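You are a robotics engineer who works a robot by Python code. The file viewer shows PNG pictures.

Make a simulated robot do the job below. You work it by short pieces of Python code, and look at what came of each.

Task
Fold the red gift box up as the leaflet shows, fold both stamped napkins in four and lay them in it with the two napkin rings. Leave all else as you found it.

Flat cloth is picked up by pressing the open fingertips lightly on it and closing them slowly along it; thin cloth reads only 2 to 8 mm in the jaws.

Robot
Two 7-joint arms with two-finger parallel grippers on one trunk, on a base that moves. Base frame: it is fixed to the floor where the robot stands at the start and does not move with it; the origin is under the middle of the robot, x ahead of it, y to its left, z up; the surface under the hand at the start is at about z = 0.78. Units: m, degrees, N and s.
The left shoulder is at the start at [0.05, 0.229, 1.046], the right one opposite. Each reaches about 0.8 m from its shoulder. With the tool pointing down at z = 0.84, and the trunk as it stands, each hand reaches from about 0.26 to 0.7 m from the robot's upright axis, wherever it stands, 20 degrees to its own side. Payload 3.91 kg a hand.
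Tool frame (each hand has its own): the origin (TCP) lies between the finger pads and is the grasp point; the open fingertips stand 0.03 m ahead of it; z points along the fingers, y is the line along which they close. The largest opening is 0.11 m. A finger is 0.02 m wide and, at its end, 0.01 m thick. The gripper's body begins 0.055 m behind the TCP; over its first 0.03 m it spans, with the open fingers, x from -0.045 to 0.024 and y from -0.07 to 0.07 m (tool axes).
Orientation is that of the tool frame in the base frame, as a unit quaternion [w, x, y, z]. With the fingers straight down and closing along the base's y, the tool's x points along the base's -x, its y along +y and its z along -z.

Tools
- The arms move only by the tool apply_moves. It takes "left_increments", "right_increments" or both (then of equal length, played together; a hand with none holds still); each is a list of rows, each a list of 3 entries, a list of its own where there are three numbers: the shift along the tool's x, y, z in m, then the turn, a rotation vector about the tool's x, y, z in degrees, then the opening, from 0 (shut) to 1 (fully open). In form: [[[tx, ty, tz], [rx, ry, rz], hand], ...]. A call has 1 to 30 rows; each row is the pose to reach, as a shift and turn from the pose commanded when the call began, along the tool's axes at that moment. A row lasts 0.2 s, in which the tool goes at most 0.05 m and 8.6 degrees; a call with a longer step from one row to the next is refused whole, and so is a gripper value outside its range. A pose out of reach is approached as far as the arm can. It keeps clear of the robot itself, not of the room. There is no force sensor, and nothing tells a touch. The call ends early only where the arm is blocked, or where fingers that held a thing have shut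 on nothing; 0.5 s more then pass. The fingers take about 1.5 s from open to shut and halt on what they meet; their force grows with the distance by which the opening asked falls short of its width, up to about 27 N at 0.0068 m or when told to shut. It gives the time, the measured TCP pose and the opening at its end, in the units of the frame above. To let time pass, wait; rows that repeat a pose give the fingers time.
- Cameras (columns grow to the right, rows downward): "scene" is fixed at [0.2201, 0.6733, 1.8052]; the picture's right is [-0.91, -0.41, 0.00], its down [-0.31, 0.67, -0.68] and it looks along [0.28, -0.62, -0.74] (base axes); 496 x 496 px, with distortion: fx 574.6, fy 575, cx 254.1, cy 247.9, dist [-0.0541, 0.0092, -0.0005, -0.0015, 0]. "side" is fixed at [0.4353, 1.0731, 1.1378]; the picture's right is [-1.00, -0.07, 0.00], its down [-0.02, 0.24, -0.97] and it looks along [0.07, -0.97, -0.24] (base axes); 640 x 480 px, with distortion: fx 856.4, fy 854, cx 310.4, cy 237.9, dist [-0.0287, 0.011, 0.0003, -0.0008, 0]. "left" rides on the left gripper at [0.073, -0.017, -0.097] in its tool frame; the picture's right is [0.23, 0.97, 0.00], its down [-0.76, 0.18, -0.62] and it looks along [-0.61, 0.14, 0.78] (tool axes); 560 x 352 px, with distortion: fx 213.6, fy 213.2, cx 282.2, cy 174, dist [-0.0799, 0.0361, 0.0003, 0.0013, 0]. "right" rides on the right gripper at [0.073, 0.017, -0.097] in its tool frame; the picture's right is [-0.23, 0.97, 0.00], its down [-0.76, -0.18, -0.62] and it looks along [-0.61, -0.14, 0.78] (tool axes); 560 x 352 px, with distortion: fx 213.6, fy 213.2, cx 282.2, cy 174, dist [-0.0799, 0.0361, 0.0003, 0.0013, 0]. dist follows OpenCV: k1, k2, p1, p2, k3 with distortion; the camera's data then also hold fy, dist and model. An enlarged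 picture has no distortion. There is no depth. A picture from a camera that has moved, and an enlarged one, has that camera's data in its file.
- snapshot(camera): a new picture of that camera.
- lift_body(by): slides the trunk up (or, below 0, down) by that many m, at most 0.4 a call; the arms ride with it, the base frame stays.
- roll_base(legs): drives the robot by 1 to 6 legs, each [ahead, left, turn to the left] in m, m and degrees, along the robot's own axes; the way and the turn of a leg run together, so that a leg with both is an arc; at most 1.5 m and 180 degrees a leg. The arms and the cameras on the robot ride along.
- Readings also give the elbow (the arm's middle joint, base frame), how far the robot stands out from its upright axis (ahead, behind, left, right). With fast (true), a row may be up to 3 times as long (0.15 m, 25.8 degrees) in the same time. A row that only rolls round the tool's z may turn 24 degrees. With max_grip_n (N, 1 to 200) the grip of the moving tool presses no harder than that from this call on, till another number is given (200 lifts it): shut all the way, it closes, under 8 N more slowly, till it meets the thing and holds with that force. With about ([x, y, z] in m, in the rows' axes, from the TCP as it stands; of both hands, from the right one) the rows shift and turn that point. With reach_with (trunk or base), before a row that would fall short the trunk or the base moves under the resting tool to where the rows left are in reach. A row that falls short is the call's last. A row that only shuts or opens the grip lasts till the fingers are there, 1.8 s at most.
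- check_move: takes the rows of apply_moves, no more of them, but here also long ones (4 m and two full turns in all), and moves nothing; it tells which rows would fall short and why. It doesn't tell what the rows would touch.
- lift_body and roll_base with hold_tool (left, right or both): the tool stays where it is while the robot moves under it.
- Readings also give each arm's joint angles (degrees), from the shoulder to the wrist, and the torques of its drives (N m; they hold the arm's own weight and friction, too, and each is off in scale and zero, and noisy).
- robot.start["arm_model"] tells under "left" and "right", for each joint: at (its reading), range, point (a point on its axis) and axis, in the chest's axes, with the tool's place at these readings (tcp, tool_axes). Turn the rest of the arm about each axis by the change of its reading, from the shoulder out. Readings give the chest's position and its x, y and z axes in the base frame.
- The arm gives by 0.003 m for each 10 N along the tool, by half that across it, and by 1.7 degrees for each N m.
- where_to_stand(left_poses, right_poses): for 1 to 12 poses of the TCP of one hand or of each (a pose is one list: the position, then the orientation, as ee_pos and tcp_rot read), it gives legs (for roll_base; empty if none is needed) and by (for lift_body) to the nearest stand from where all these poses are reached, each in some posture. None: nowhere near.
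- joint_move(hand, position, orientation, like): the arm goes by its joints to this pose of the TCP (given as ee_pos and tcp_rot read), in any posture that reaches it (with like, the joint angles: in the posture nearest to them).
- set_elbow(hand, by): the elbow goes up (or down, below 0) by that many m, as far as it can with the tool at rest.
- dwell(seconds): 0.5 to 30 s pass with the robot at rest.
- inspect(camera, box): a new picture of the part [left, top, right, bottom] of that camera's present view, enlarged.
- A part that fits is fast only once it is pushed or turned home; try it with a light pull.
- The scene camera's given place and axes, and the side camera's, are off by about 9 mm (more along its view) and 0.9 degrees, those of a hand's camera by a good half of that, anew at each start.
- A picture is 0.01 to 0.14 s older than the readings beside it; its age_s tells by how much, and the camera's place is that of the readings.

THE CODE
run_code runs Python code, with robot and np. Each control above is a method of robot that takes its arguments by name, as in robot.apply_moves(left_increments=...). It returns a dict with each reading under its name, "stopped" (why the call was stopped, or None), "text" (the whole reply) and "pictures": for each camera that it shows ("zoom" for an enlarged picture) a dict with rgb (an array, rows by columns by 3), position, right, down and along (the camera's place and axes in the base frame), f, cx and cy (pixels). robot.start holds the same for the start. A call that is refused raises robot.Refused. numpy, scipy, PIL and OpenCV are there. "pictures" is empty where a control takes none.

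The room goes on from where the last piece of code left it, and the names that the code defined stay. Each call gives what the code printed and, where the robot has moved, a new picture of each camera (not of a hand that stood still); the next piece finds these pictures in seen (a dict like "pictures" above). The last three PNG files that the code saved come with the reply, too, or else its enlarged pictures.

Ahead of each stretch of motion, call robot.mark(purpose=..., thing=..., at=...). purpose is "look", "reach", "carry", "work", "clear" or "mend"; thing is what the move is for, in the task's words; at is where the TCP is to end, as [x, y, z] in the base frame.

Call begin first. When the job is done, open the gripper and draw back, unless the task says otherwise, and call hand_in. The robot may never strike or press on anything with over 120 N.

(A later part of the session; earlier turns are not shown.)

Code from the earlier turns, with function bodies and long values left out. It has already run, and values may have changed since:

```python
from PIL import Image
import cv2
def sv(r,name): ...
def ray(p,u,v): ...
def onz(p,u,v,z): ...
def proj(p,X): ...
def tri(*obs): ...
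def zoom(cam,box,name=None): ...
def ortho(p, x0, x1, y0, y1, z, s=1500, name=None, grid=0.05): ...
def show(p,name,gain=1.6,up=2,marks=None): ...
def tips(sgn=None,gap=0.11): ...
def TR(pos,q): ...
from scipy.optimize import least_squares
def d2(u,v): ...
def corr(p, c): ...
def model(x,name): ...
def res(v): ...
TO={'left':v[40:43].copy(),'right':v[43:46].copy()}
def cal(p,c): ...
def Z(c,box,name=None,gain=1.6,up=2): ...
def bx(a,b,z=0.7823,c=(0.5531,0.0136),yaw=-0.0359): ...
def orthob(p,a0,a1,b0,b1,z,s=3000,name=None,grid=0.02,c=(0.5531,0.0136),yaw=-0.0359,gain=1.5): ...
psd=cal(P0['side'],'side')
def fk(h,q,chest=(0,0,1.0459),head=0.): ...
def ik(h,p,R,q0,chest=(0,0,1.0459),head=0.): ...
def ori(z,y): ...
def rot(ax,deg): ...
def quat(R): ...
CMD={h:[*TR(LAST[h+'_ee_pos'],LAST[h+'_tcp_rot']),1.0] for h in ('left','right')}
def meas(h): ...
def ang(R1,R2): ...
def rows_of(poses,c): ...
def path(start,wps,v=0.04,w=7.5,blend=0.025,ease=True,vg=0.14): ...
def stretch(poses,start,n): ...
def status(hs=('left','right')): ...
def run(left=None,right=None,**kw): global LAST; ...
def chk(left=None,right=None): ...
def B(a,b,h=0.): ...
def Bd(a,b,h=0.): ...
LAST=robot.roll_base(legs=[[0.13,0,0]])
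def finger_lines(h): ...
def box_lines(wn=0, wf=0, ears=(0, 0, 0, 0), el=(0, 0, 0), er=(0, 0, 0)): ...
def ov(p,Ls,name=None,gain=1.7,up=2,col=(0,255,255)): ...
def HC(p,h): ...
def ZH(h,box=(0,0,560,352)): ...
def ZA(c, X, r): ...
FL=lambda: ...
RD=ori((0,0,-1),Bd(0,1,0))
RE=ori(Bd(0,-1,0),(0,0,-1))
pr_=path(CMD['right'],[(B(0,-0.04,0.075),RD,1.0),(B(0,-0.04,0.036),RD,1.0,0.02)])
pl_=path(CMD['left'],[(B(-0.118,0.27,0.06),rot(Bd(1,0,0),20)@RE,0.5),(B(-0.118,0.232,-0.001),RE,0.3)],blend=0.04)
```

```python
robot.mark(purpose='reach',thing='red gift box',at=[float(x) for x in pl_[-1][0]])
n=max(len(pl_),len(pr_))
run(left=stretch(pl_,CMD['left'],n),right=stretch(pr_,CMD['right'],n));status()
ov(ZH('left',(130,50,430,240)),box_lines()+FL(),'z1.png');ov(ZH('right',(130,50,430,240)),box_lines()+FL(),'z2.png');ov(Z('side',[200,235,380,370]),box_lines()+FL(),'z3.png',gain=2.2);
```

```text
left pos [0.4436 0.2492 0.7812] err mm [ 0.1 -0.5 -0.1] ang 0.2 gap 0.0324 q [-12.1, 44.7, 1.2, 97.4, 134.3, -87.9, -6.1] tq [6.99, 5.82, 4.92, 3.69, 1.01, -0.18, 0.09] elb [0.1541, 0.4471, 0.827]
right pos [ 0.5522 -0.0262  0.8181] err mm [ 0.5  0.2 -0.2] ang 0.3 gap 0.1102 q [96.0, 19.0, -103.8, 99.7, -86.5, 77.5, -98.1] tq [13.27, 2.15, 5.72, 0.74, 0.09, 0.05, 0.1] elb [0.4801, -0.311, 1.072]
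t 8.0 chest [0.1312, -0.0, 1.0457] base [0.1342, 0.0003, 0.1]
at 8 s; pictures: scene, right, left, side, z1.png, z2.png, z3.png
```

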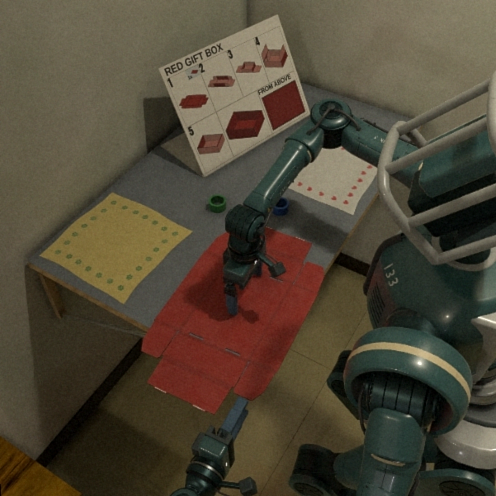

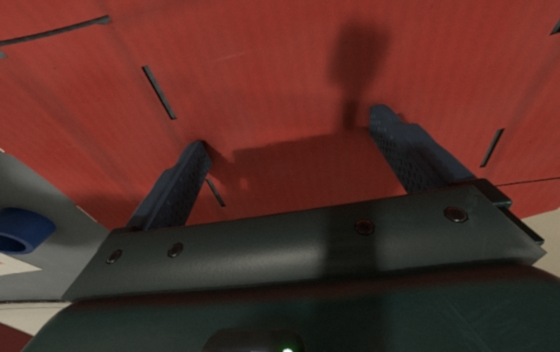

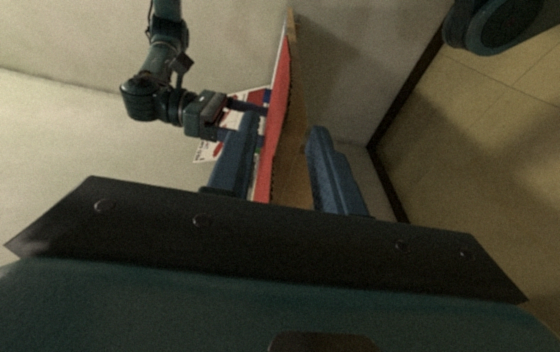

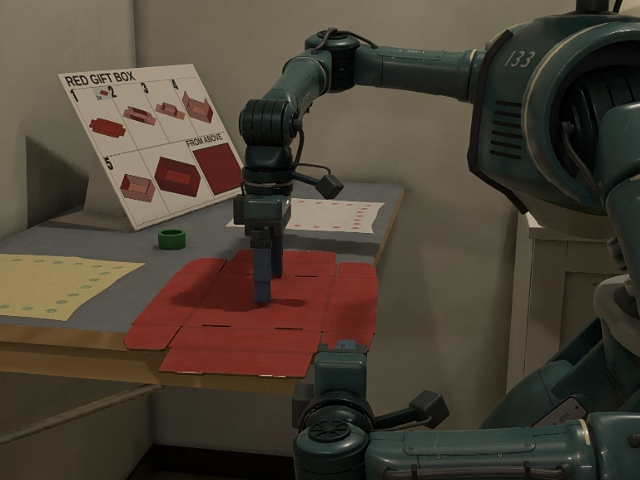

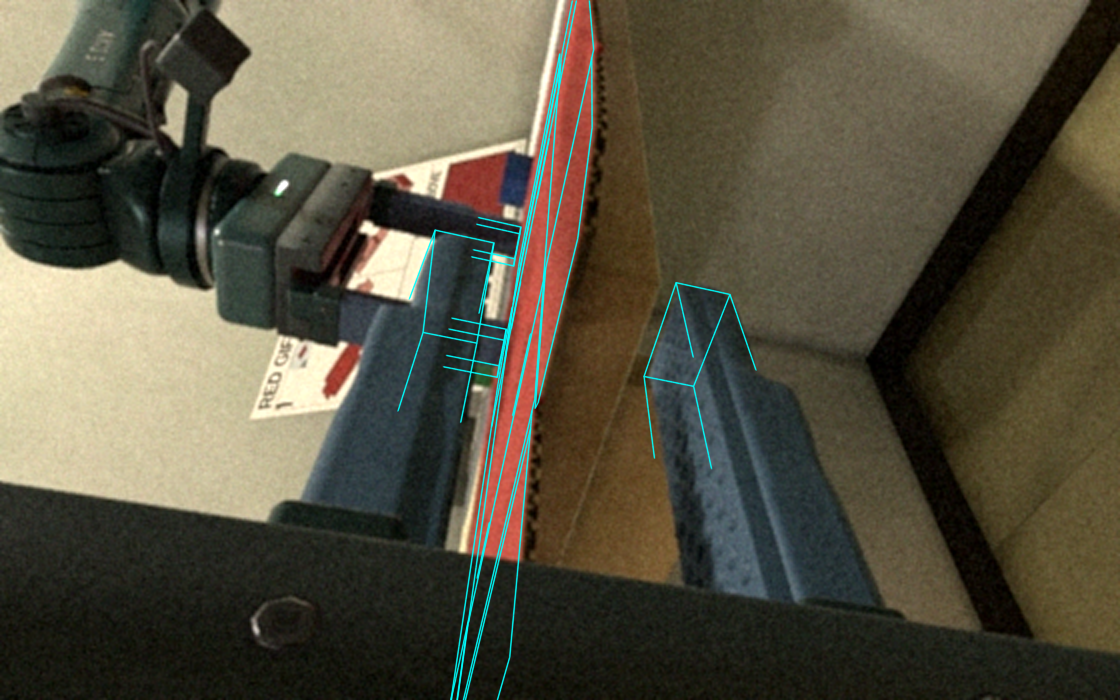

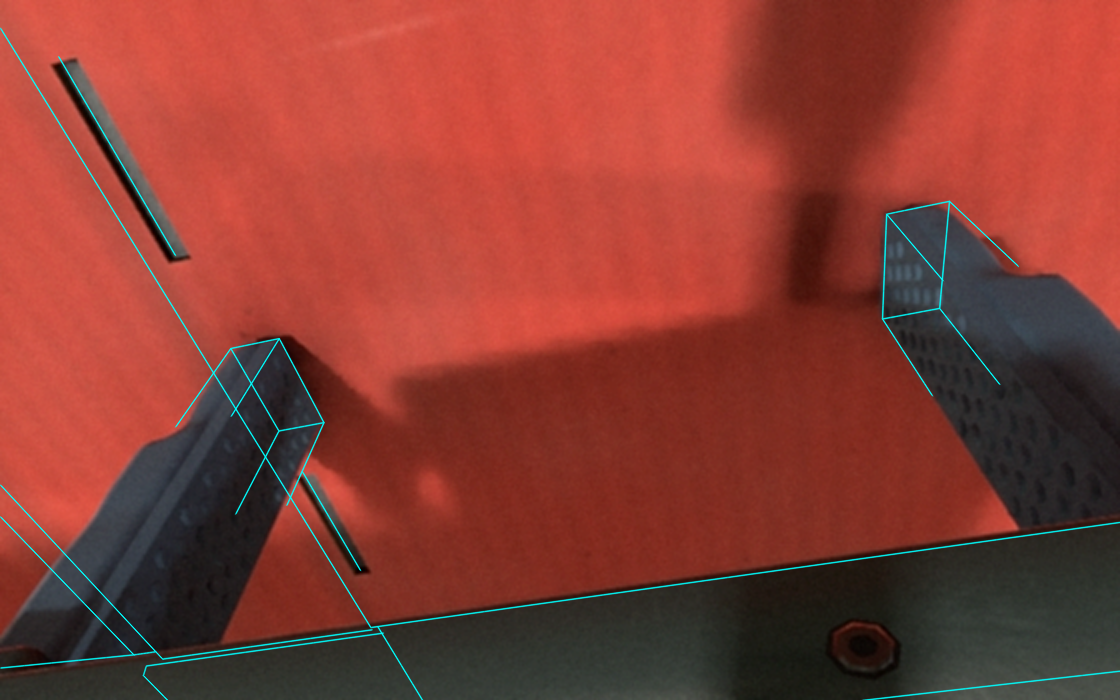

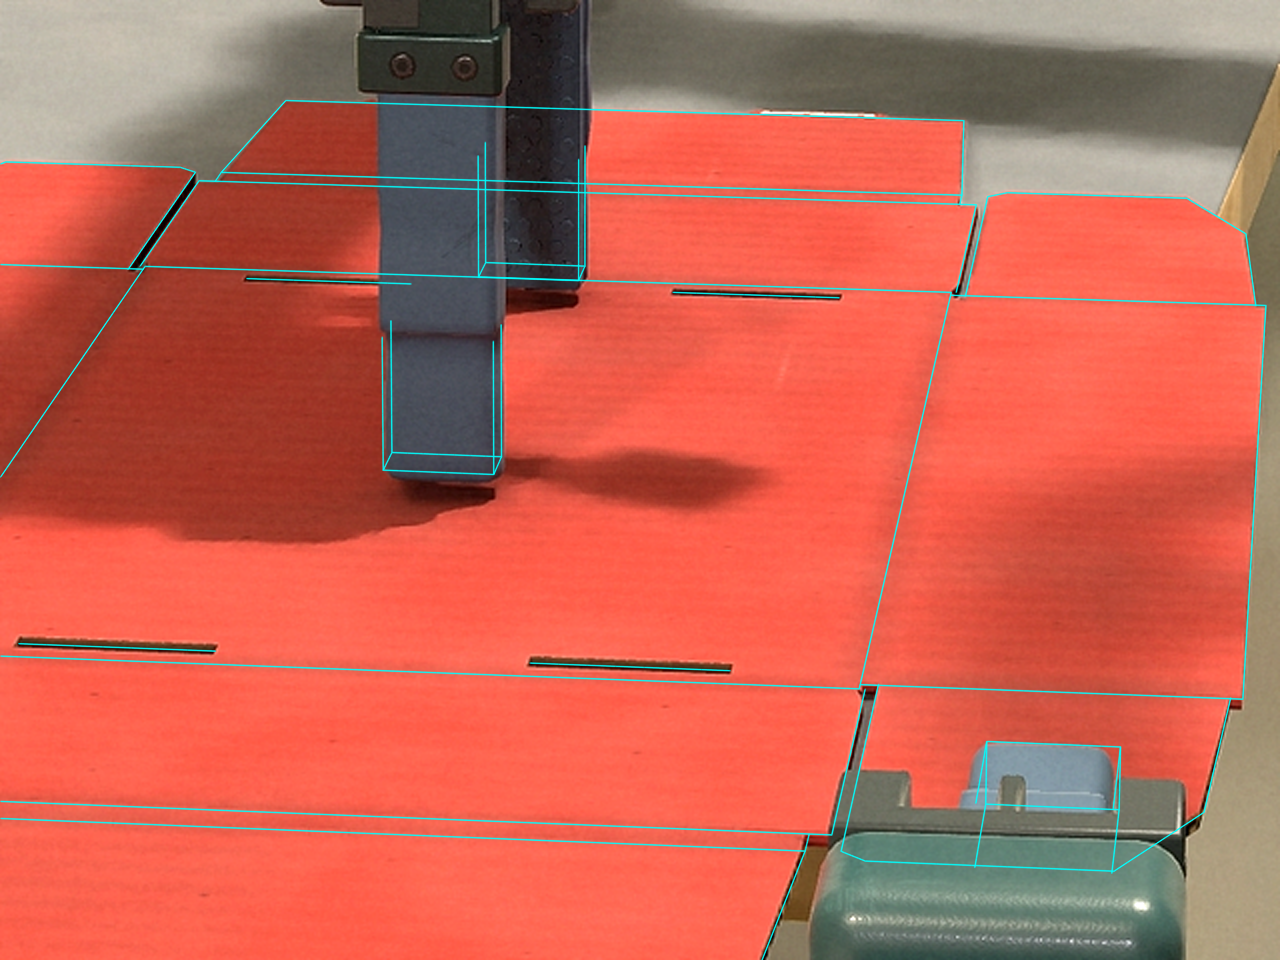

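```python
def wallpose(sg,th,b=0.200,r=0.036):
    M=rot(Bd(0,-sg,0),th);c=B(0.082*sg,b,-0.001);return c+M@(B(sg*(0.082+r),b,-0.001)-c),M@RE
robot.mark(purpose='reach',thing='red gift box',at=[float(x) for x in wallpose(-1,0)[0]])
pr_=path(CMD['right'],[(B(0,-0.04,0.0285),RD,1.0,0.004)])
pl_=path(CMD['left'],[(*wallpose(-1,0),0.22,0.015)])
pl_+=[(*wallpose(-1,0),0.018)]
run(left=pl_,right=pr_,max_grip_n=12);status()
robot.mark(purpose='work',thing='red gift box',at=[float(x) for x in wallpose(-1,110)[0]])
pl_=path(CMD['left'],[(*wallpose(-1,t),0.018) for t in np.linspace(5,110,22)],w=7.5,blend=0)
pl_+=path(pl_[-1],[(*wallpose(-1,t),g) for t,g in ((103,0.12),(96,0.22),(90,0.30))],blend=0)
chk(left=pl_)
run(left=pl_);status()
ov(ZH('left',(130,50,430,240)),box_lines(wn=90)+FL(),'z1.png');ov(ZH('right'),box_lines(wn=90)+FL(),'z2.png');ov(Z('side',[200,235,400,385]),box_lines(wn=90)+FL(),'z3.png',gain=2.2);
```

```text
left pos [0.4424 0.2175 0.7811] err mm [ 0.  -0.2 -0.2] ang 0.1 gap 0.0022 q [-12.1, 42.5, -1.1, 101.5, 131.7, -83.4, -4.2] tq [7.36, 5.14, 4.99, 3.93, 1.11, 0.13, 0.16] elb [0.1521, 0.4378, 0.818]
right pos [ 0.5523 -0.0263  0.815 ] err mm [0.6 0.1 4.2] ang 0.2 gap 0.1098 q [95.6, 19.0, -103.9, 99.6, -86.9, 77.2, -98.2] tq [10.6, 0.82, 3.4, 0.53, -0.1, -0.22, 0.14] elb [0.48, -0.3111, 1.07]
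t 10.4 chest [0.1306, -0.0001, 1.0457] base [0.1342, 0.0003, 0.1]
22 rows: every row is in reach
left pos [0.4784 0.2168 0.8176] err mm [0.1 0.4 0.3] ang 0.2 gap 0.0338 q [-0.6, 55.4, -15.4, 100.8, 144.6, -74.4, 83.1] tq [9.11, 5.67, 6.05, 3.15, 1.1, -0.16, 0.13] elb [0.198, 0.481, 0.865]
right pos [ 0.5528 -0.026   0.815 ] err mm [1.1 0.4 4.2] ang 0.5 gap 0.1098 q [95.6, 18.9, -103.9, 99.6, -86.9, 77.1, -97.9] tq [10.34, 1.08, 3.33, 1.35, 0.14, 0.01, 0.0] elb [0.48, -0.3111, 1.07]
t 15.4 chest [0.1308, -0.0, 1.0455] base [0.1315, 0.002, -0.0]
at 15 s; pictures: scene, right, left, side, z1.png, z2.png, z3.png
```

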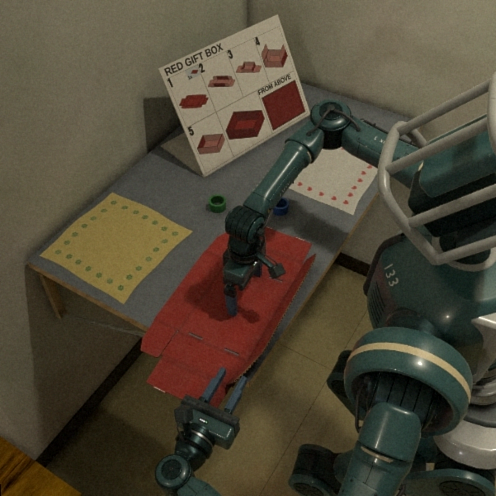

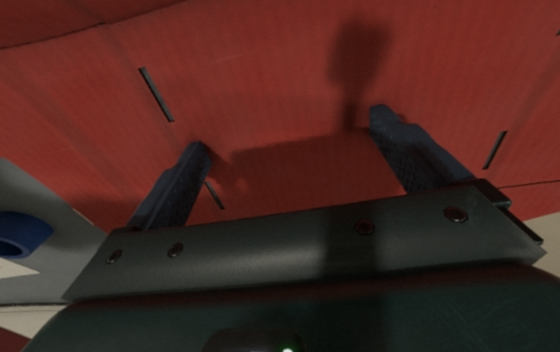

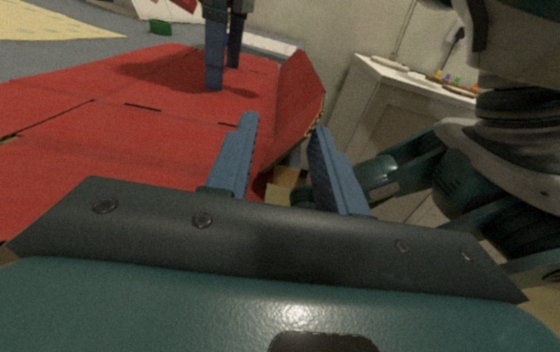

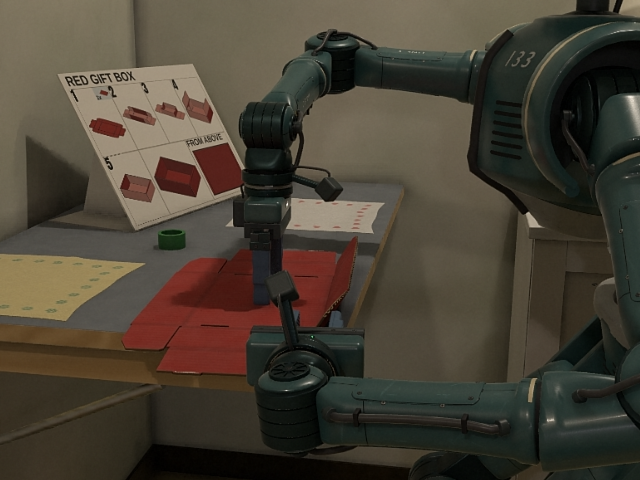

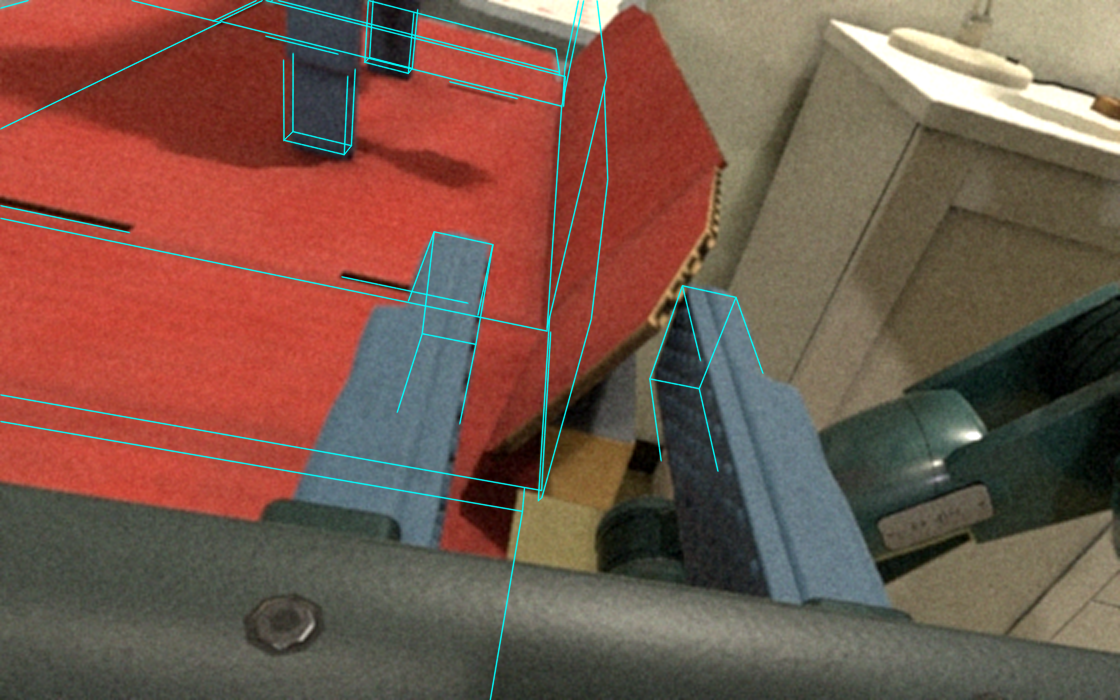

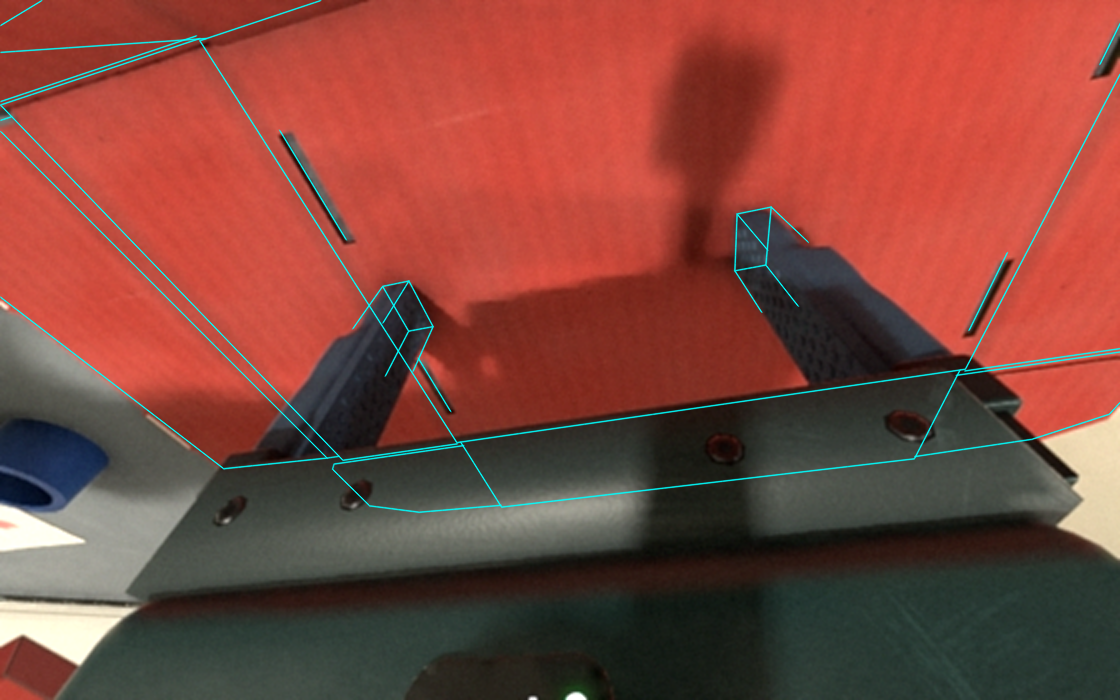

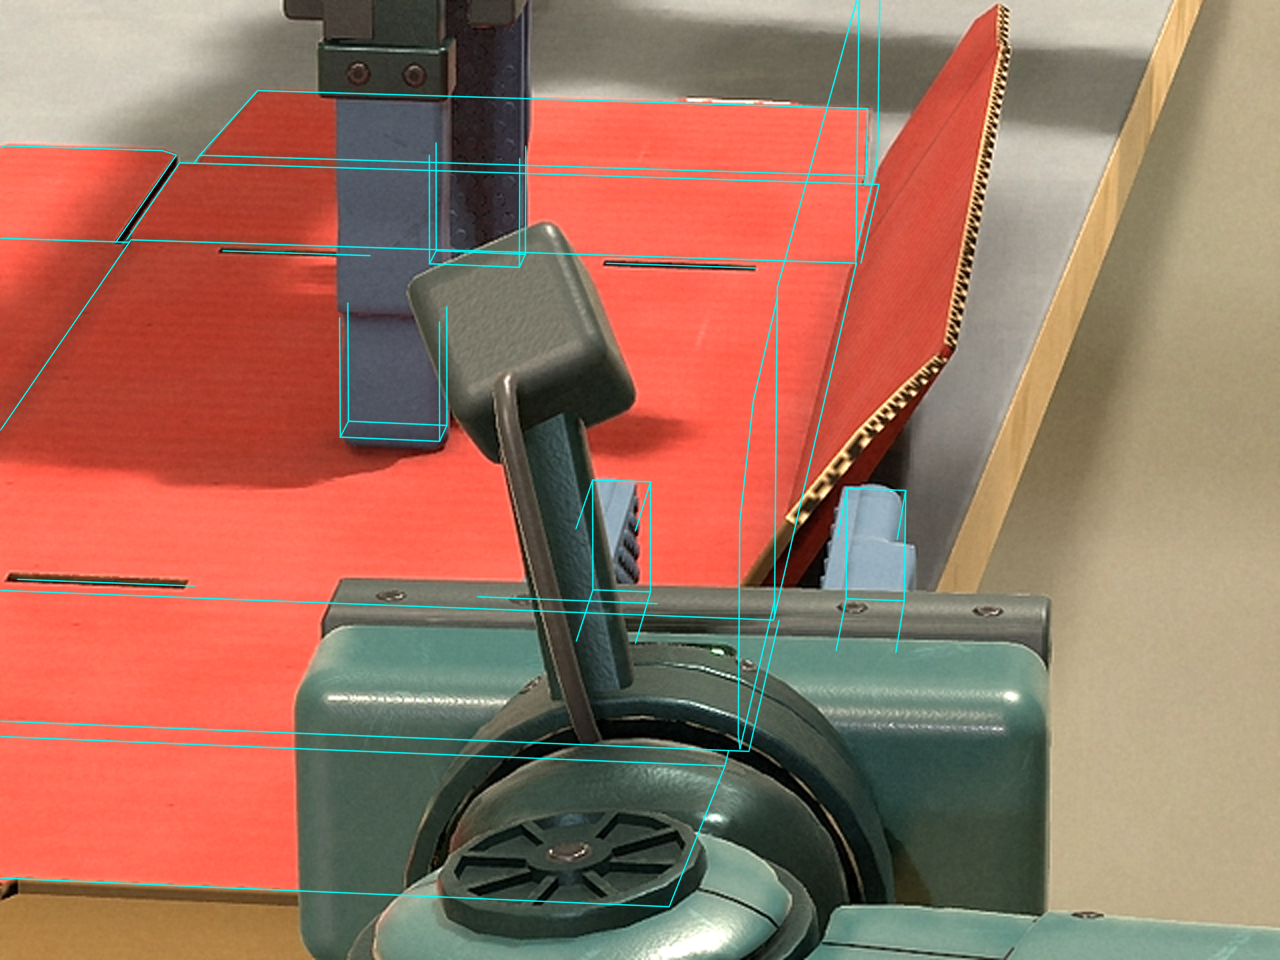

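```python
def wallpt(sa,w,r,b,sb=0,e=0,l=0):
    w=np.radians(w);e=np.radians(e);u=np.array([sa*np.cos(w),0,np.sin(w)]);n=np.array([-sa*np.sin(w),0,np.cos(w)]);o=np.array([sa*.082,0,-0.0012]);eb=np.array([0,1.,0])
    if sb==0: return B(*(o+u*r+eb*b))
    return B(*(o+u*r+eb*sb*.1105+(sb*eb*np.cos(e)+n*np.sin(e))*l))
ps=Z('side',[200,235,400,385]);pl=ZH('left',(130,50,430,240))
def f(x):
    return np.r_[proj(ps,wallpt(-1,x[0],.063,.111))[0]-d2(951,349),proj(ps,wallpt(-1,x[0],.058,0,-1,x[2],.051))[0]-d2(1002,6),proj(ps,wallpt(-1,x[0],.045,0,1,x[1],.0765))[0]-d2(792,520),
      proj(pl,wallpt(-1,x[0],.063,.111))[0]-d2(723,162),proj(pl,wallpt(-1,x[0],.045,0,1,x[1],.0765))[0]-d2(653,325)]
s=least_squares(f,[60,10,0]);print(s.x,s.fun)
Ls=box_lines(wn=s.x[0],ears=(s.x[1],0,s.x[2],0))
ov(Z('side',[290,230,380,350]),Ls+FL(),'z1.png',gain=2.2);ov(ZA('scene',B(-0.08,0.15,0.03),0.08),[],'z2.png',gain=2.2);ov(ZH('left',(220,40,380,220)),[],'z3.png');
```

```text
[59.5668 11.6282 -0.8915] [ 0.8312 -1.9605  0.8819 -1.4484  2.2128 -0.5876  2.8477 -2.6287 -1.45
 -0.5673]
at 15 s; pictures: z1.png, z2.png, z3.png
```

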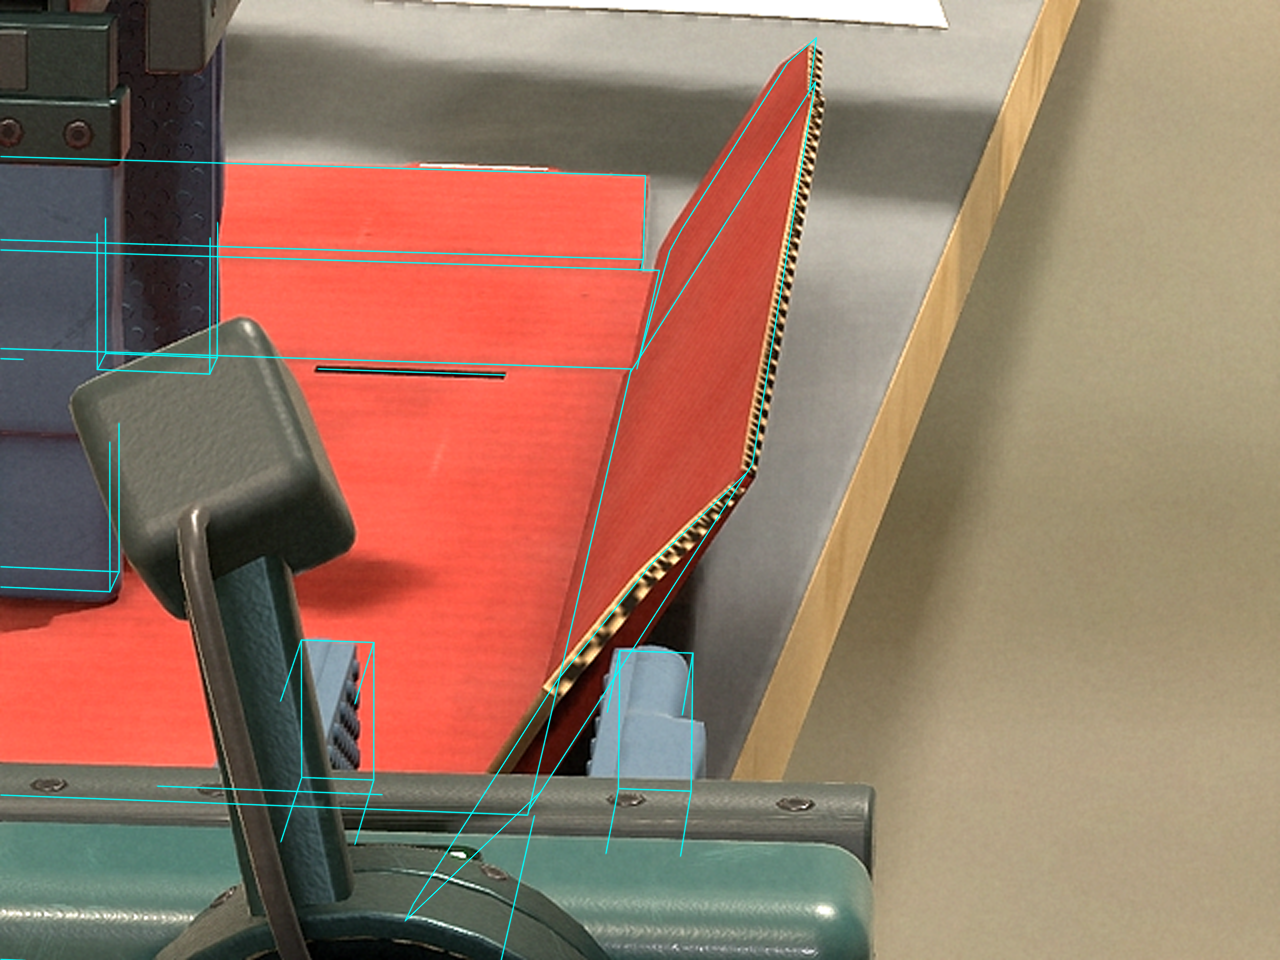

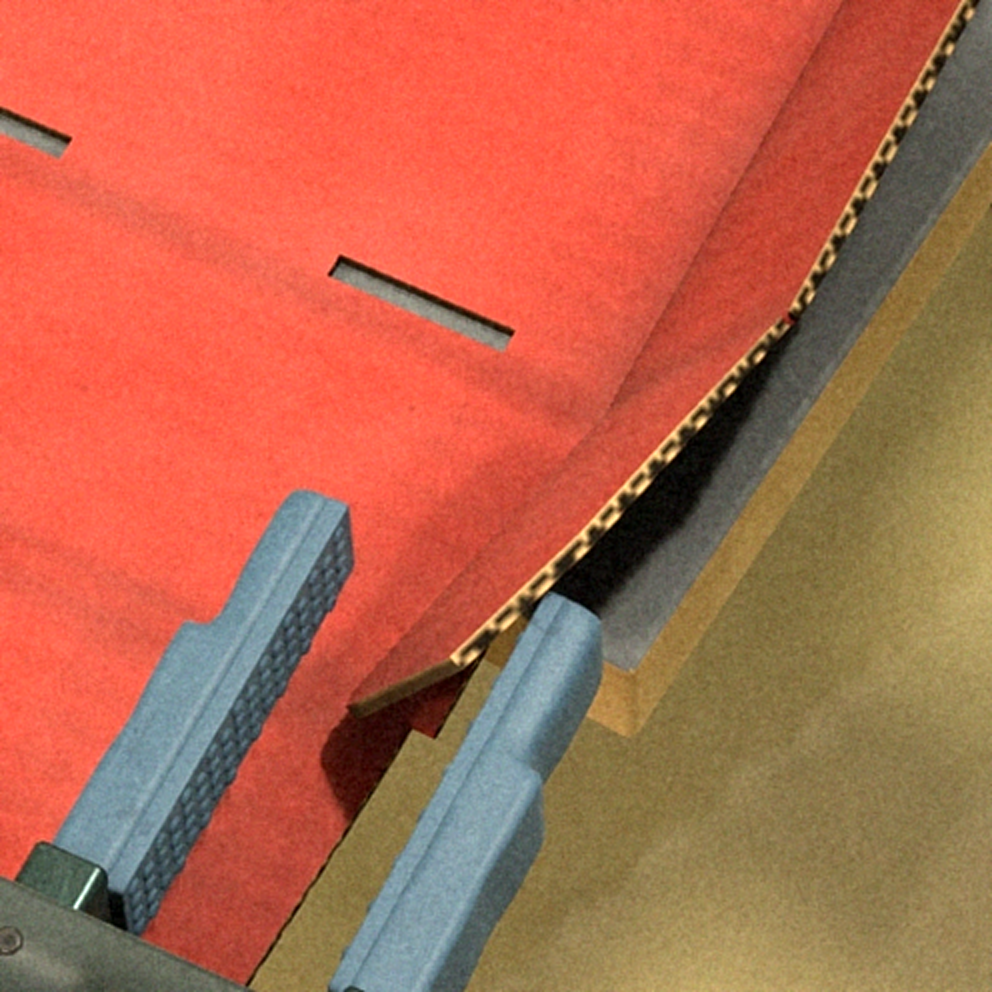

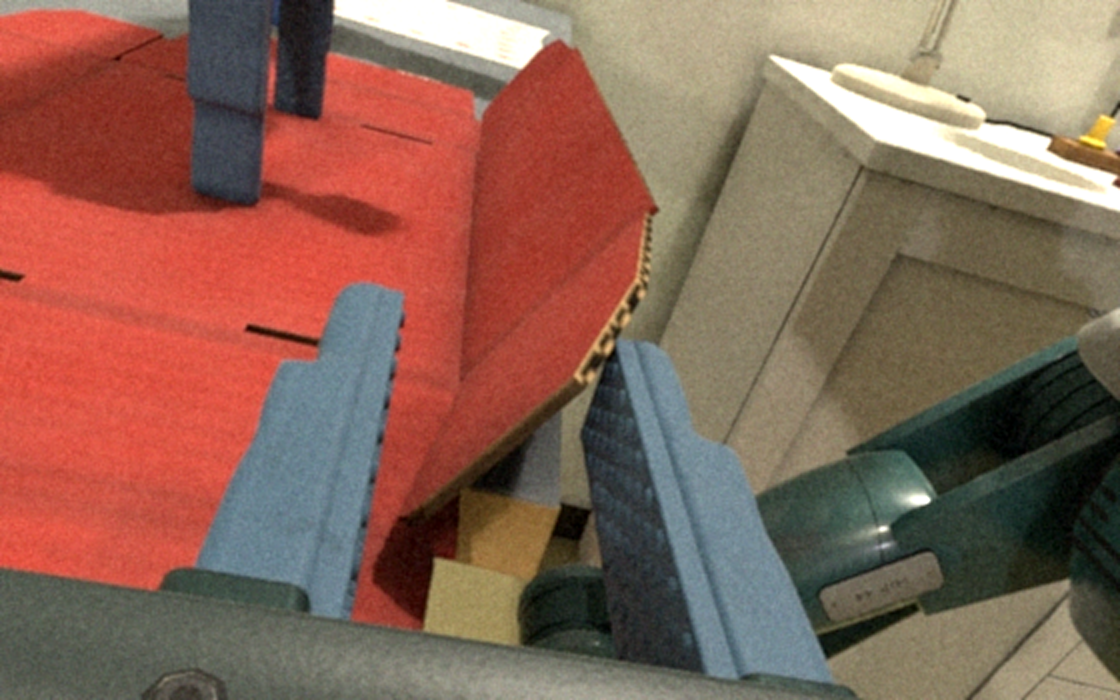

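```python
robot.mark(purpose='work',thing='red gift box',at=[float(x) for x in wallpose(-1,128,r=0.039)[0]])
pl_=path(CMD['left'],[(*wallpose(-1,84,r=0.039),0.12)],blend=0)
pl_+=[(*wallpose(-1,84,r=0.039),0.0)]
pl_+=path(pl_[-1],[(*wallpose(-1,t,r=0.039),0.0) for t in np.linspace(88,128,11)],blend=0)
run(left=pl_,max_grip_n=20);status()
Ls=box_lines(wn=128)
ps=Z('side',[240,235,380,345]);ov(ps,Ls+FL(),'z1.png',gain=2.2);pc=ZA('scene',B(-0.05,0.13,0.03),0.1);ov(pc,Ls,'z2.png',gain=2.2);pl=ZH('left',(160,20,420,200));ov(pl,Ls,'z3.png');
```

```text
left pos [0.5023 0.2169 0.8123] err mm [-0.   1.3  0.3] ang 0.4 gap 0.0022 q [9.5, 57.4, -26.6, 95.3, 148.7, -73.5, 117.5] tq [12.41, 4.99, 6.56, 3.67, 1.5, 0.22, 0.28] elb [0.227, 0.4851, 0.876]
right pos [ 0.5529 -0.0265  0.8152] err mm [ 1.2 -0.1  4.4] ang 0.5 gap 0.1098 q [95.6, 19.0, -103.9, 99.6, -87.0, 77.1, -98.0] tq [10.13, 0.62, 3.62, 1.62, 0.25, -0.32, 0.02] elb [0.48, -0.3111, 1.07]
t 19.0 chest [0.1307, 0.0002, 1.0456] base [0.1314, 0.002, -0.0]
at 19 s; pictures: scene, left, side, z1.png, z2.png, z3.png
```

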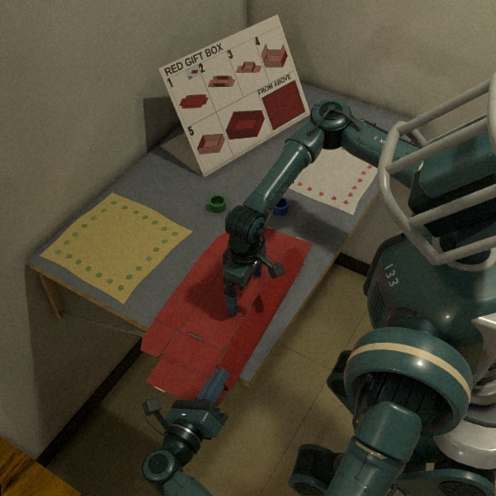

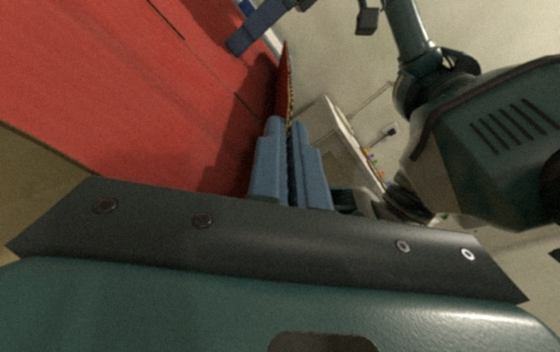

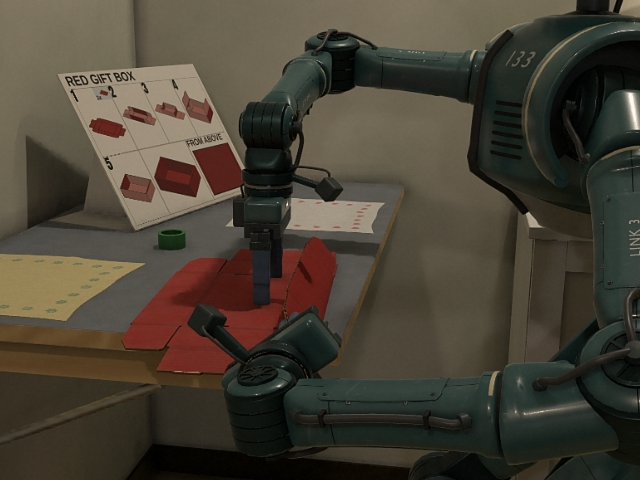

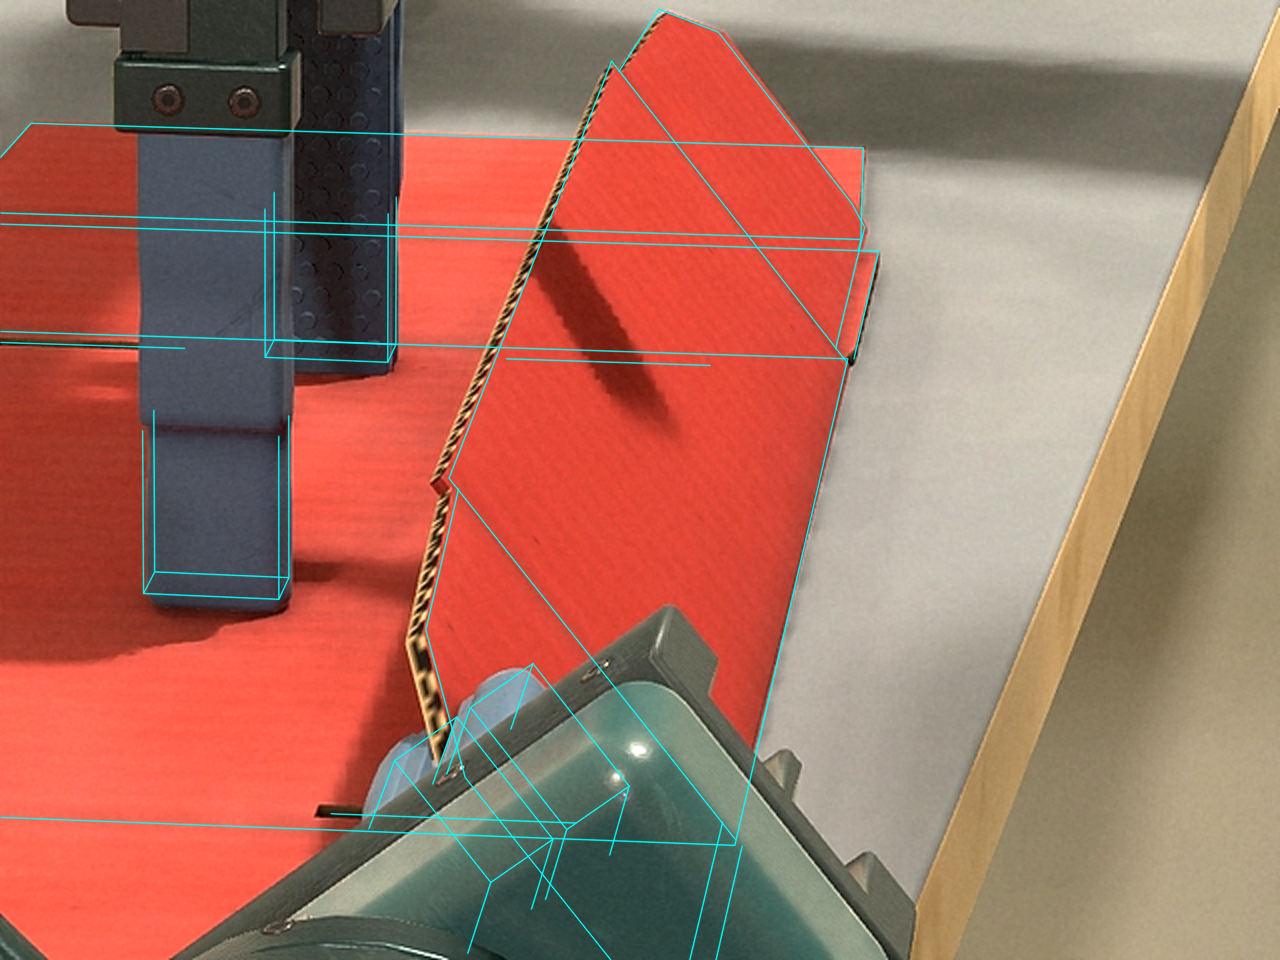

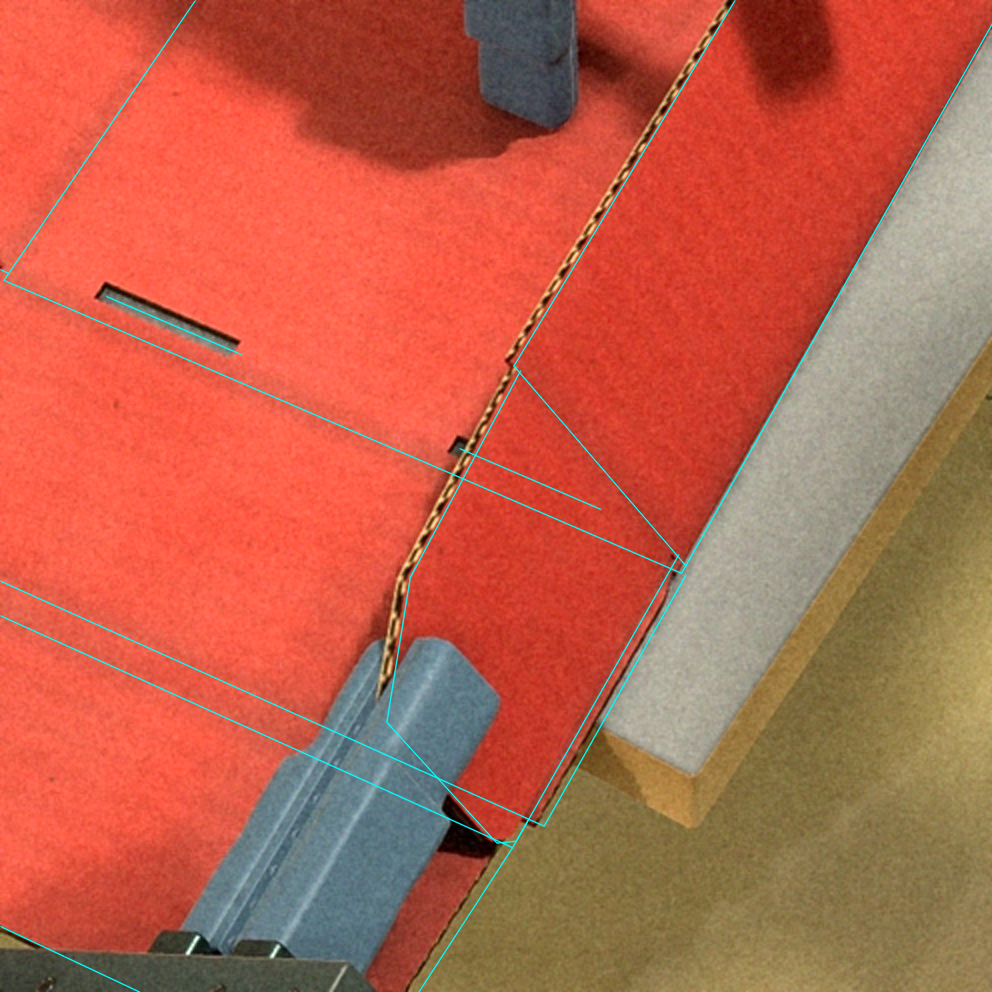

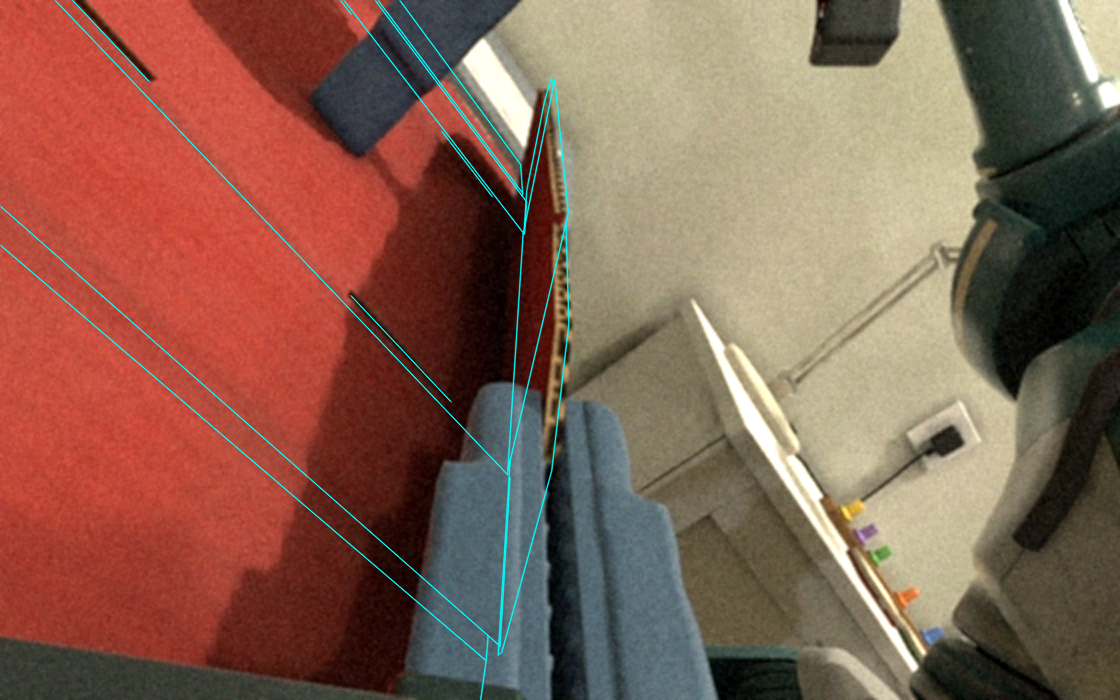

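```python
robot.mark(purpose='work',thing='red gift box',at=[float(x) for x in wallpose(-1,86,r=0.039)[0]])
pl_=path(CMD['left'],[(*wallpose(-1,t,r=0.039),0.0) for t in np.linspace(124,86,10)],blend=0)
pl_+=[(*wallpose(-1,86,r=0.039),0.33)]
run(left=pl_);status()
Ls=box_lines(wn=80)
ps=Z('side',[260,225,400,335]);ov(ps,Ls,'z1.png',gain=2.2);pl=ZH('left',(160,20,420,200));ov(pl,Ls,'z3.png');
```

```text
left pos [0.4758 0.216  0.8207] err mm [ 0.2 -0.5  0.5] ang 0.1 gap 0.036 q [-1.8, 54.5, -13.3, 101.7, 143.4, -74.9, 80.4] tq [7.96, 5.65, 5.99, 3.33, 0.94, -0.12, 0.1] elb [0.194, 0.4789, 0.8611]
right pos [ 0.5528 -0.0267  0.8152] err mm [ 1.1 -0.3  4.4] ang 0.4 gap 0.1098 q [95.6, 19.0, -103.9, 99.6, -87.0, 77.1, -98.1] tq [10.29, 0.58, 3.61, 1.39, 0.24, -0.25, 0.07] elb [0.48, -0.3111, 1.07]
t 21.2 chest [0.1308, -0.0001, 1.0456] base [0.1315, 0.002, -0.0]
at 21 s; pictures: scene, left, side, z1.png, z3.png
```

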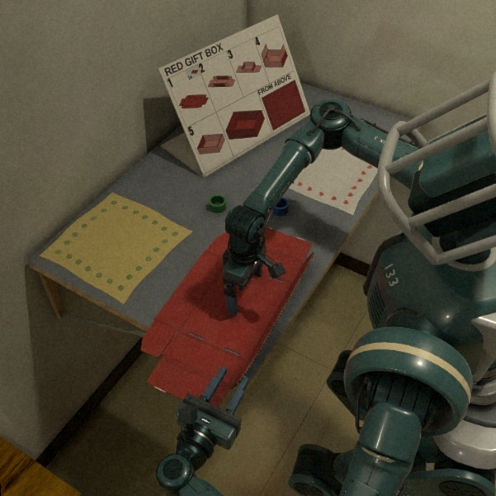

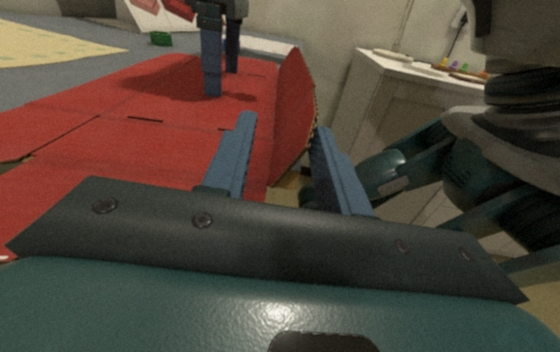

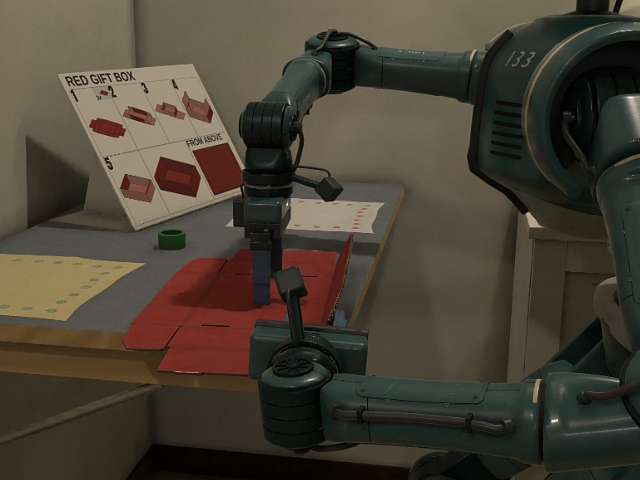

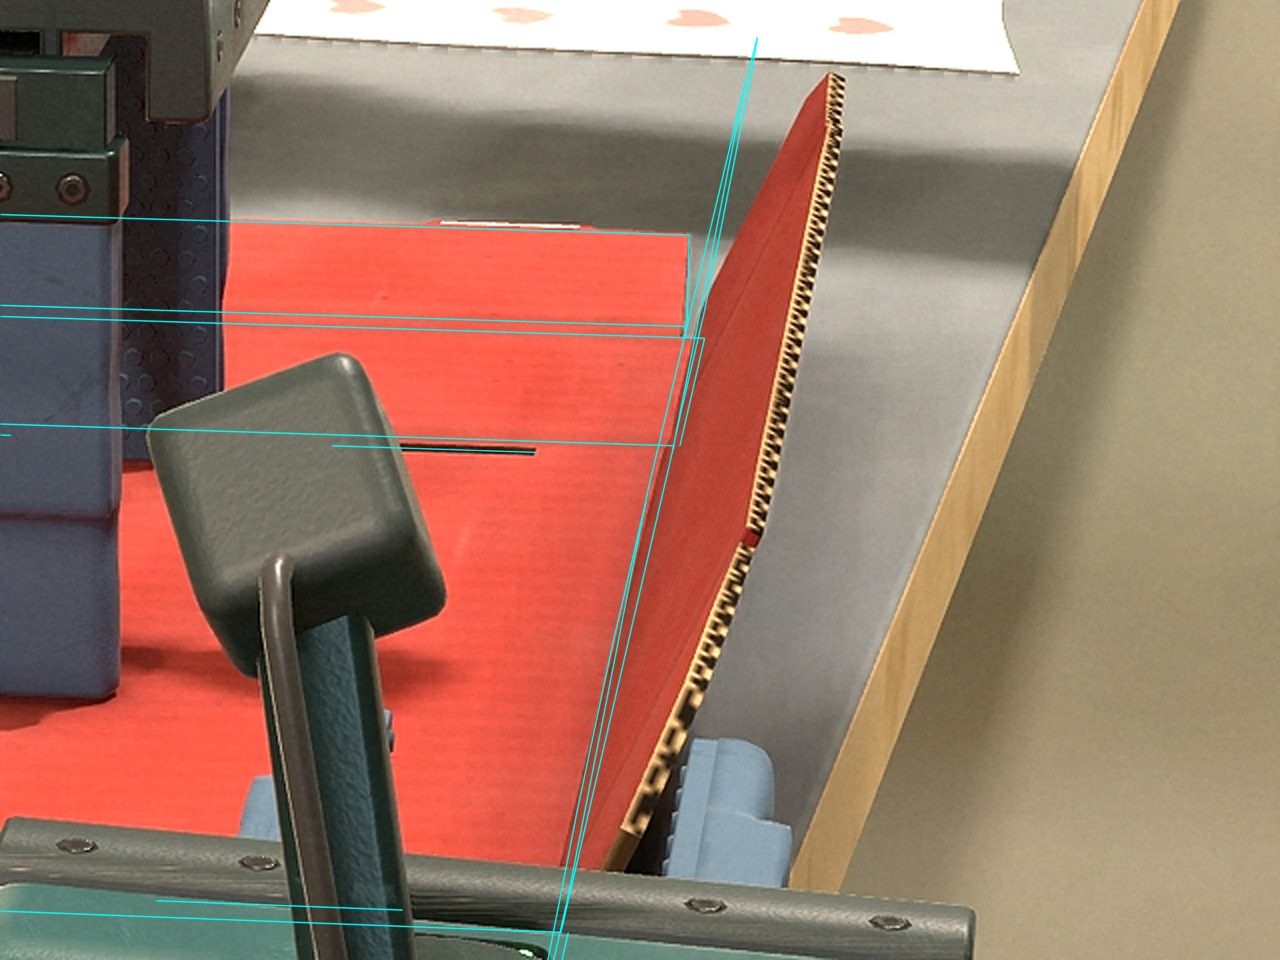

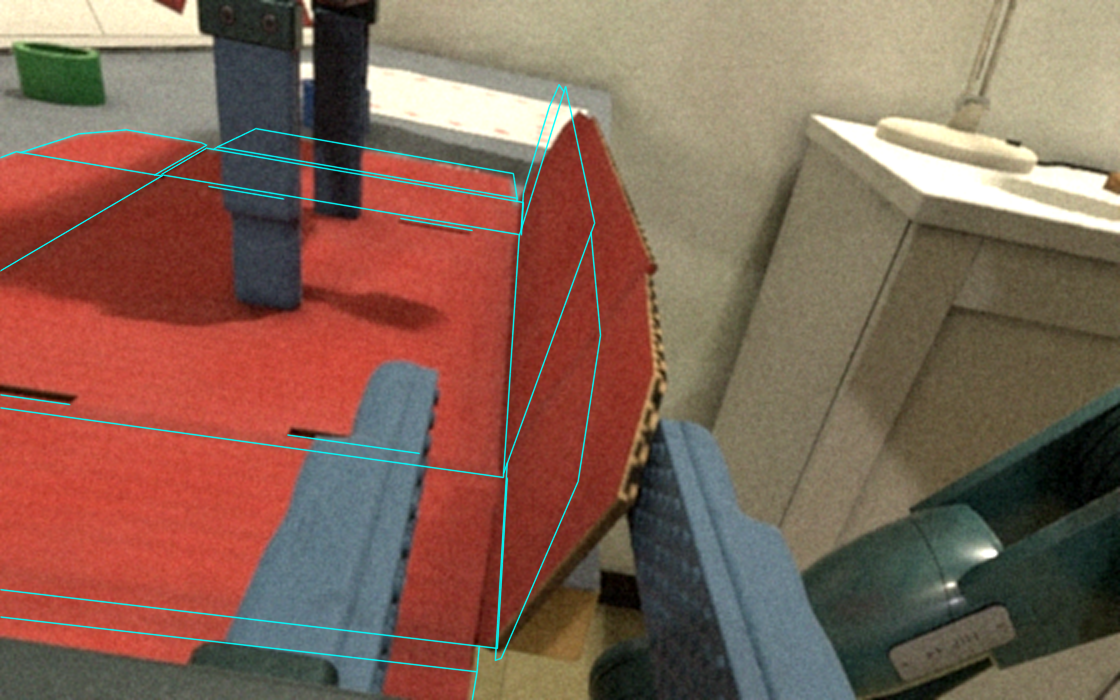

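```python
def f(x):
    return np.r_[proj(ps,wallpt(-1,x[0],.063,.111))[0]-d2(754,533),proj(ps,wallpt(-1,x[0],.058,0,-1,x[2],.051))[0]-d2(836,75),proj(ps,wallpt(-1,x[0],.045,0,1,x[1],.0765))[0]-d2(632,832),
      proj(pl,wallpt(-1,x[0],.063,.111))[0]-d2(654,264),proj(pl,wallpt(-1,x[0],.045,0,1,x[1],.0765))[0]-d2(626,499)]
s=least_squares(f,[60,10,0]);print(s.x,s.fun)
ov(ZA('scene',B(-0.09,0.16,0.03),0.09),[],'z2.png',gain=2.2);ov(Z('side',[310,290,370,335]),[],'z1.png',gain=2.2);
```

```text
[66.3194  2.591  -0.5862] [ 0.8726 -0.705   0.9141 -1.9884  1.3662 -0.448   0.2248 -1.358  -2.9801
  2.3205]
at 21 s; pictures: z2.png, z1.png
```

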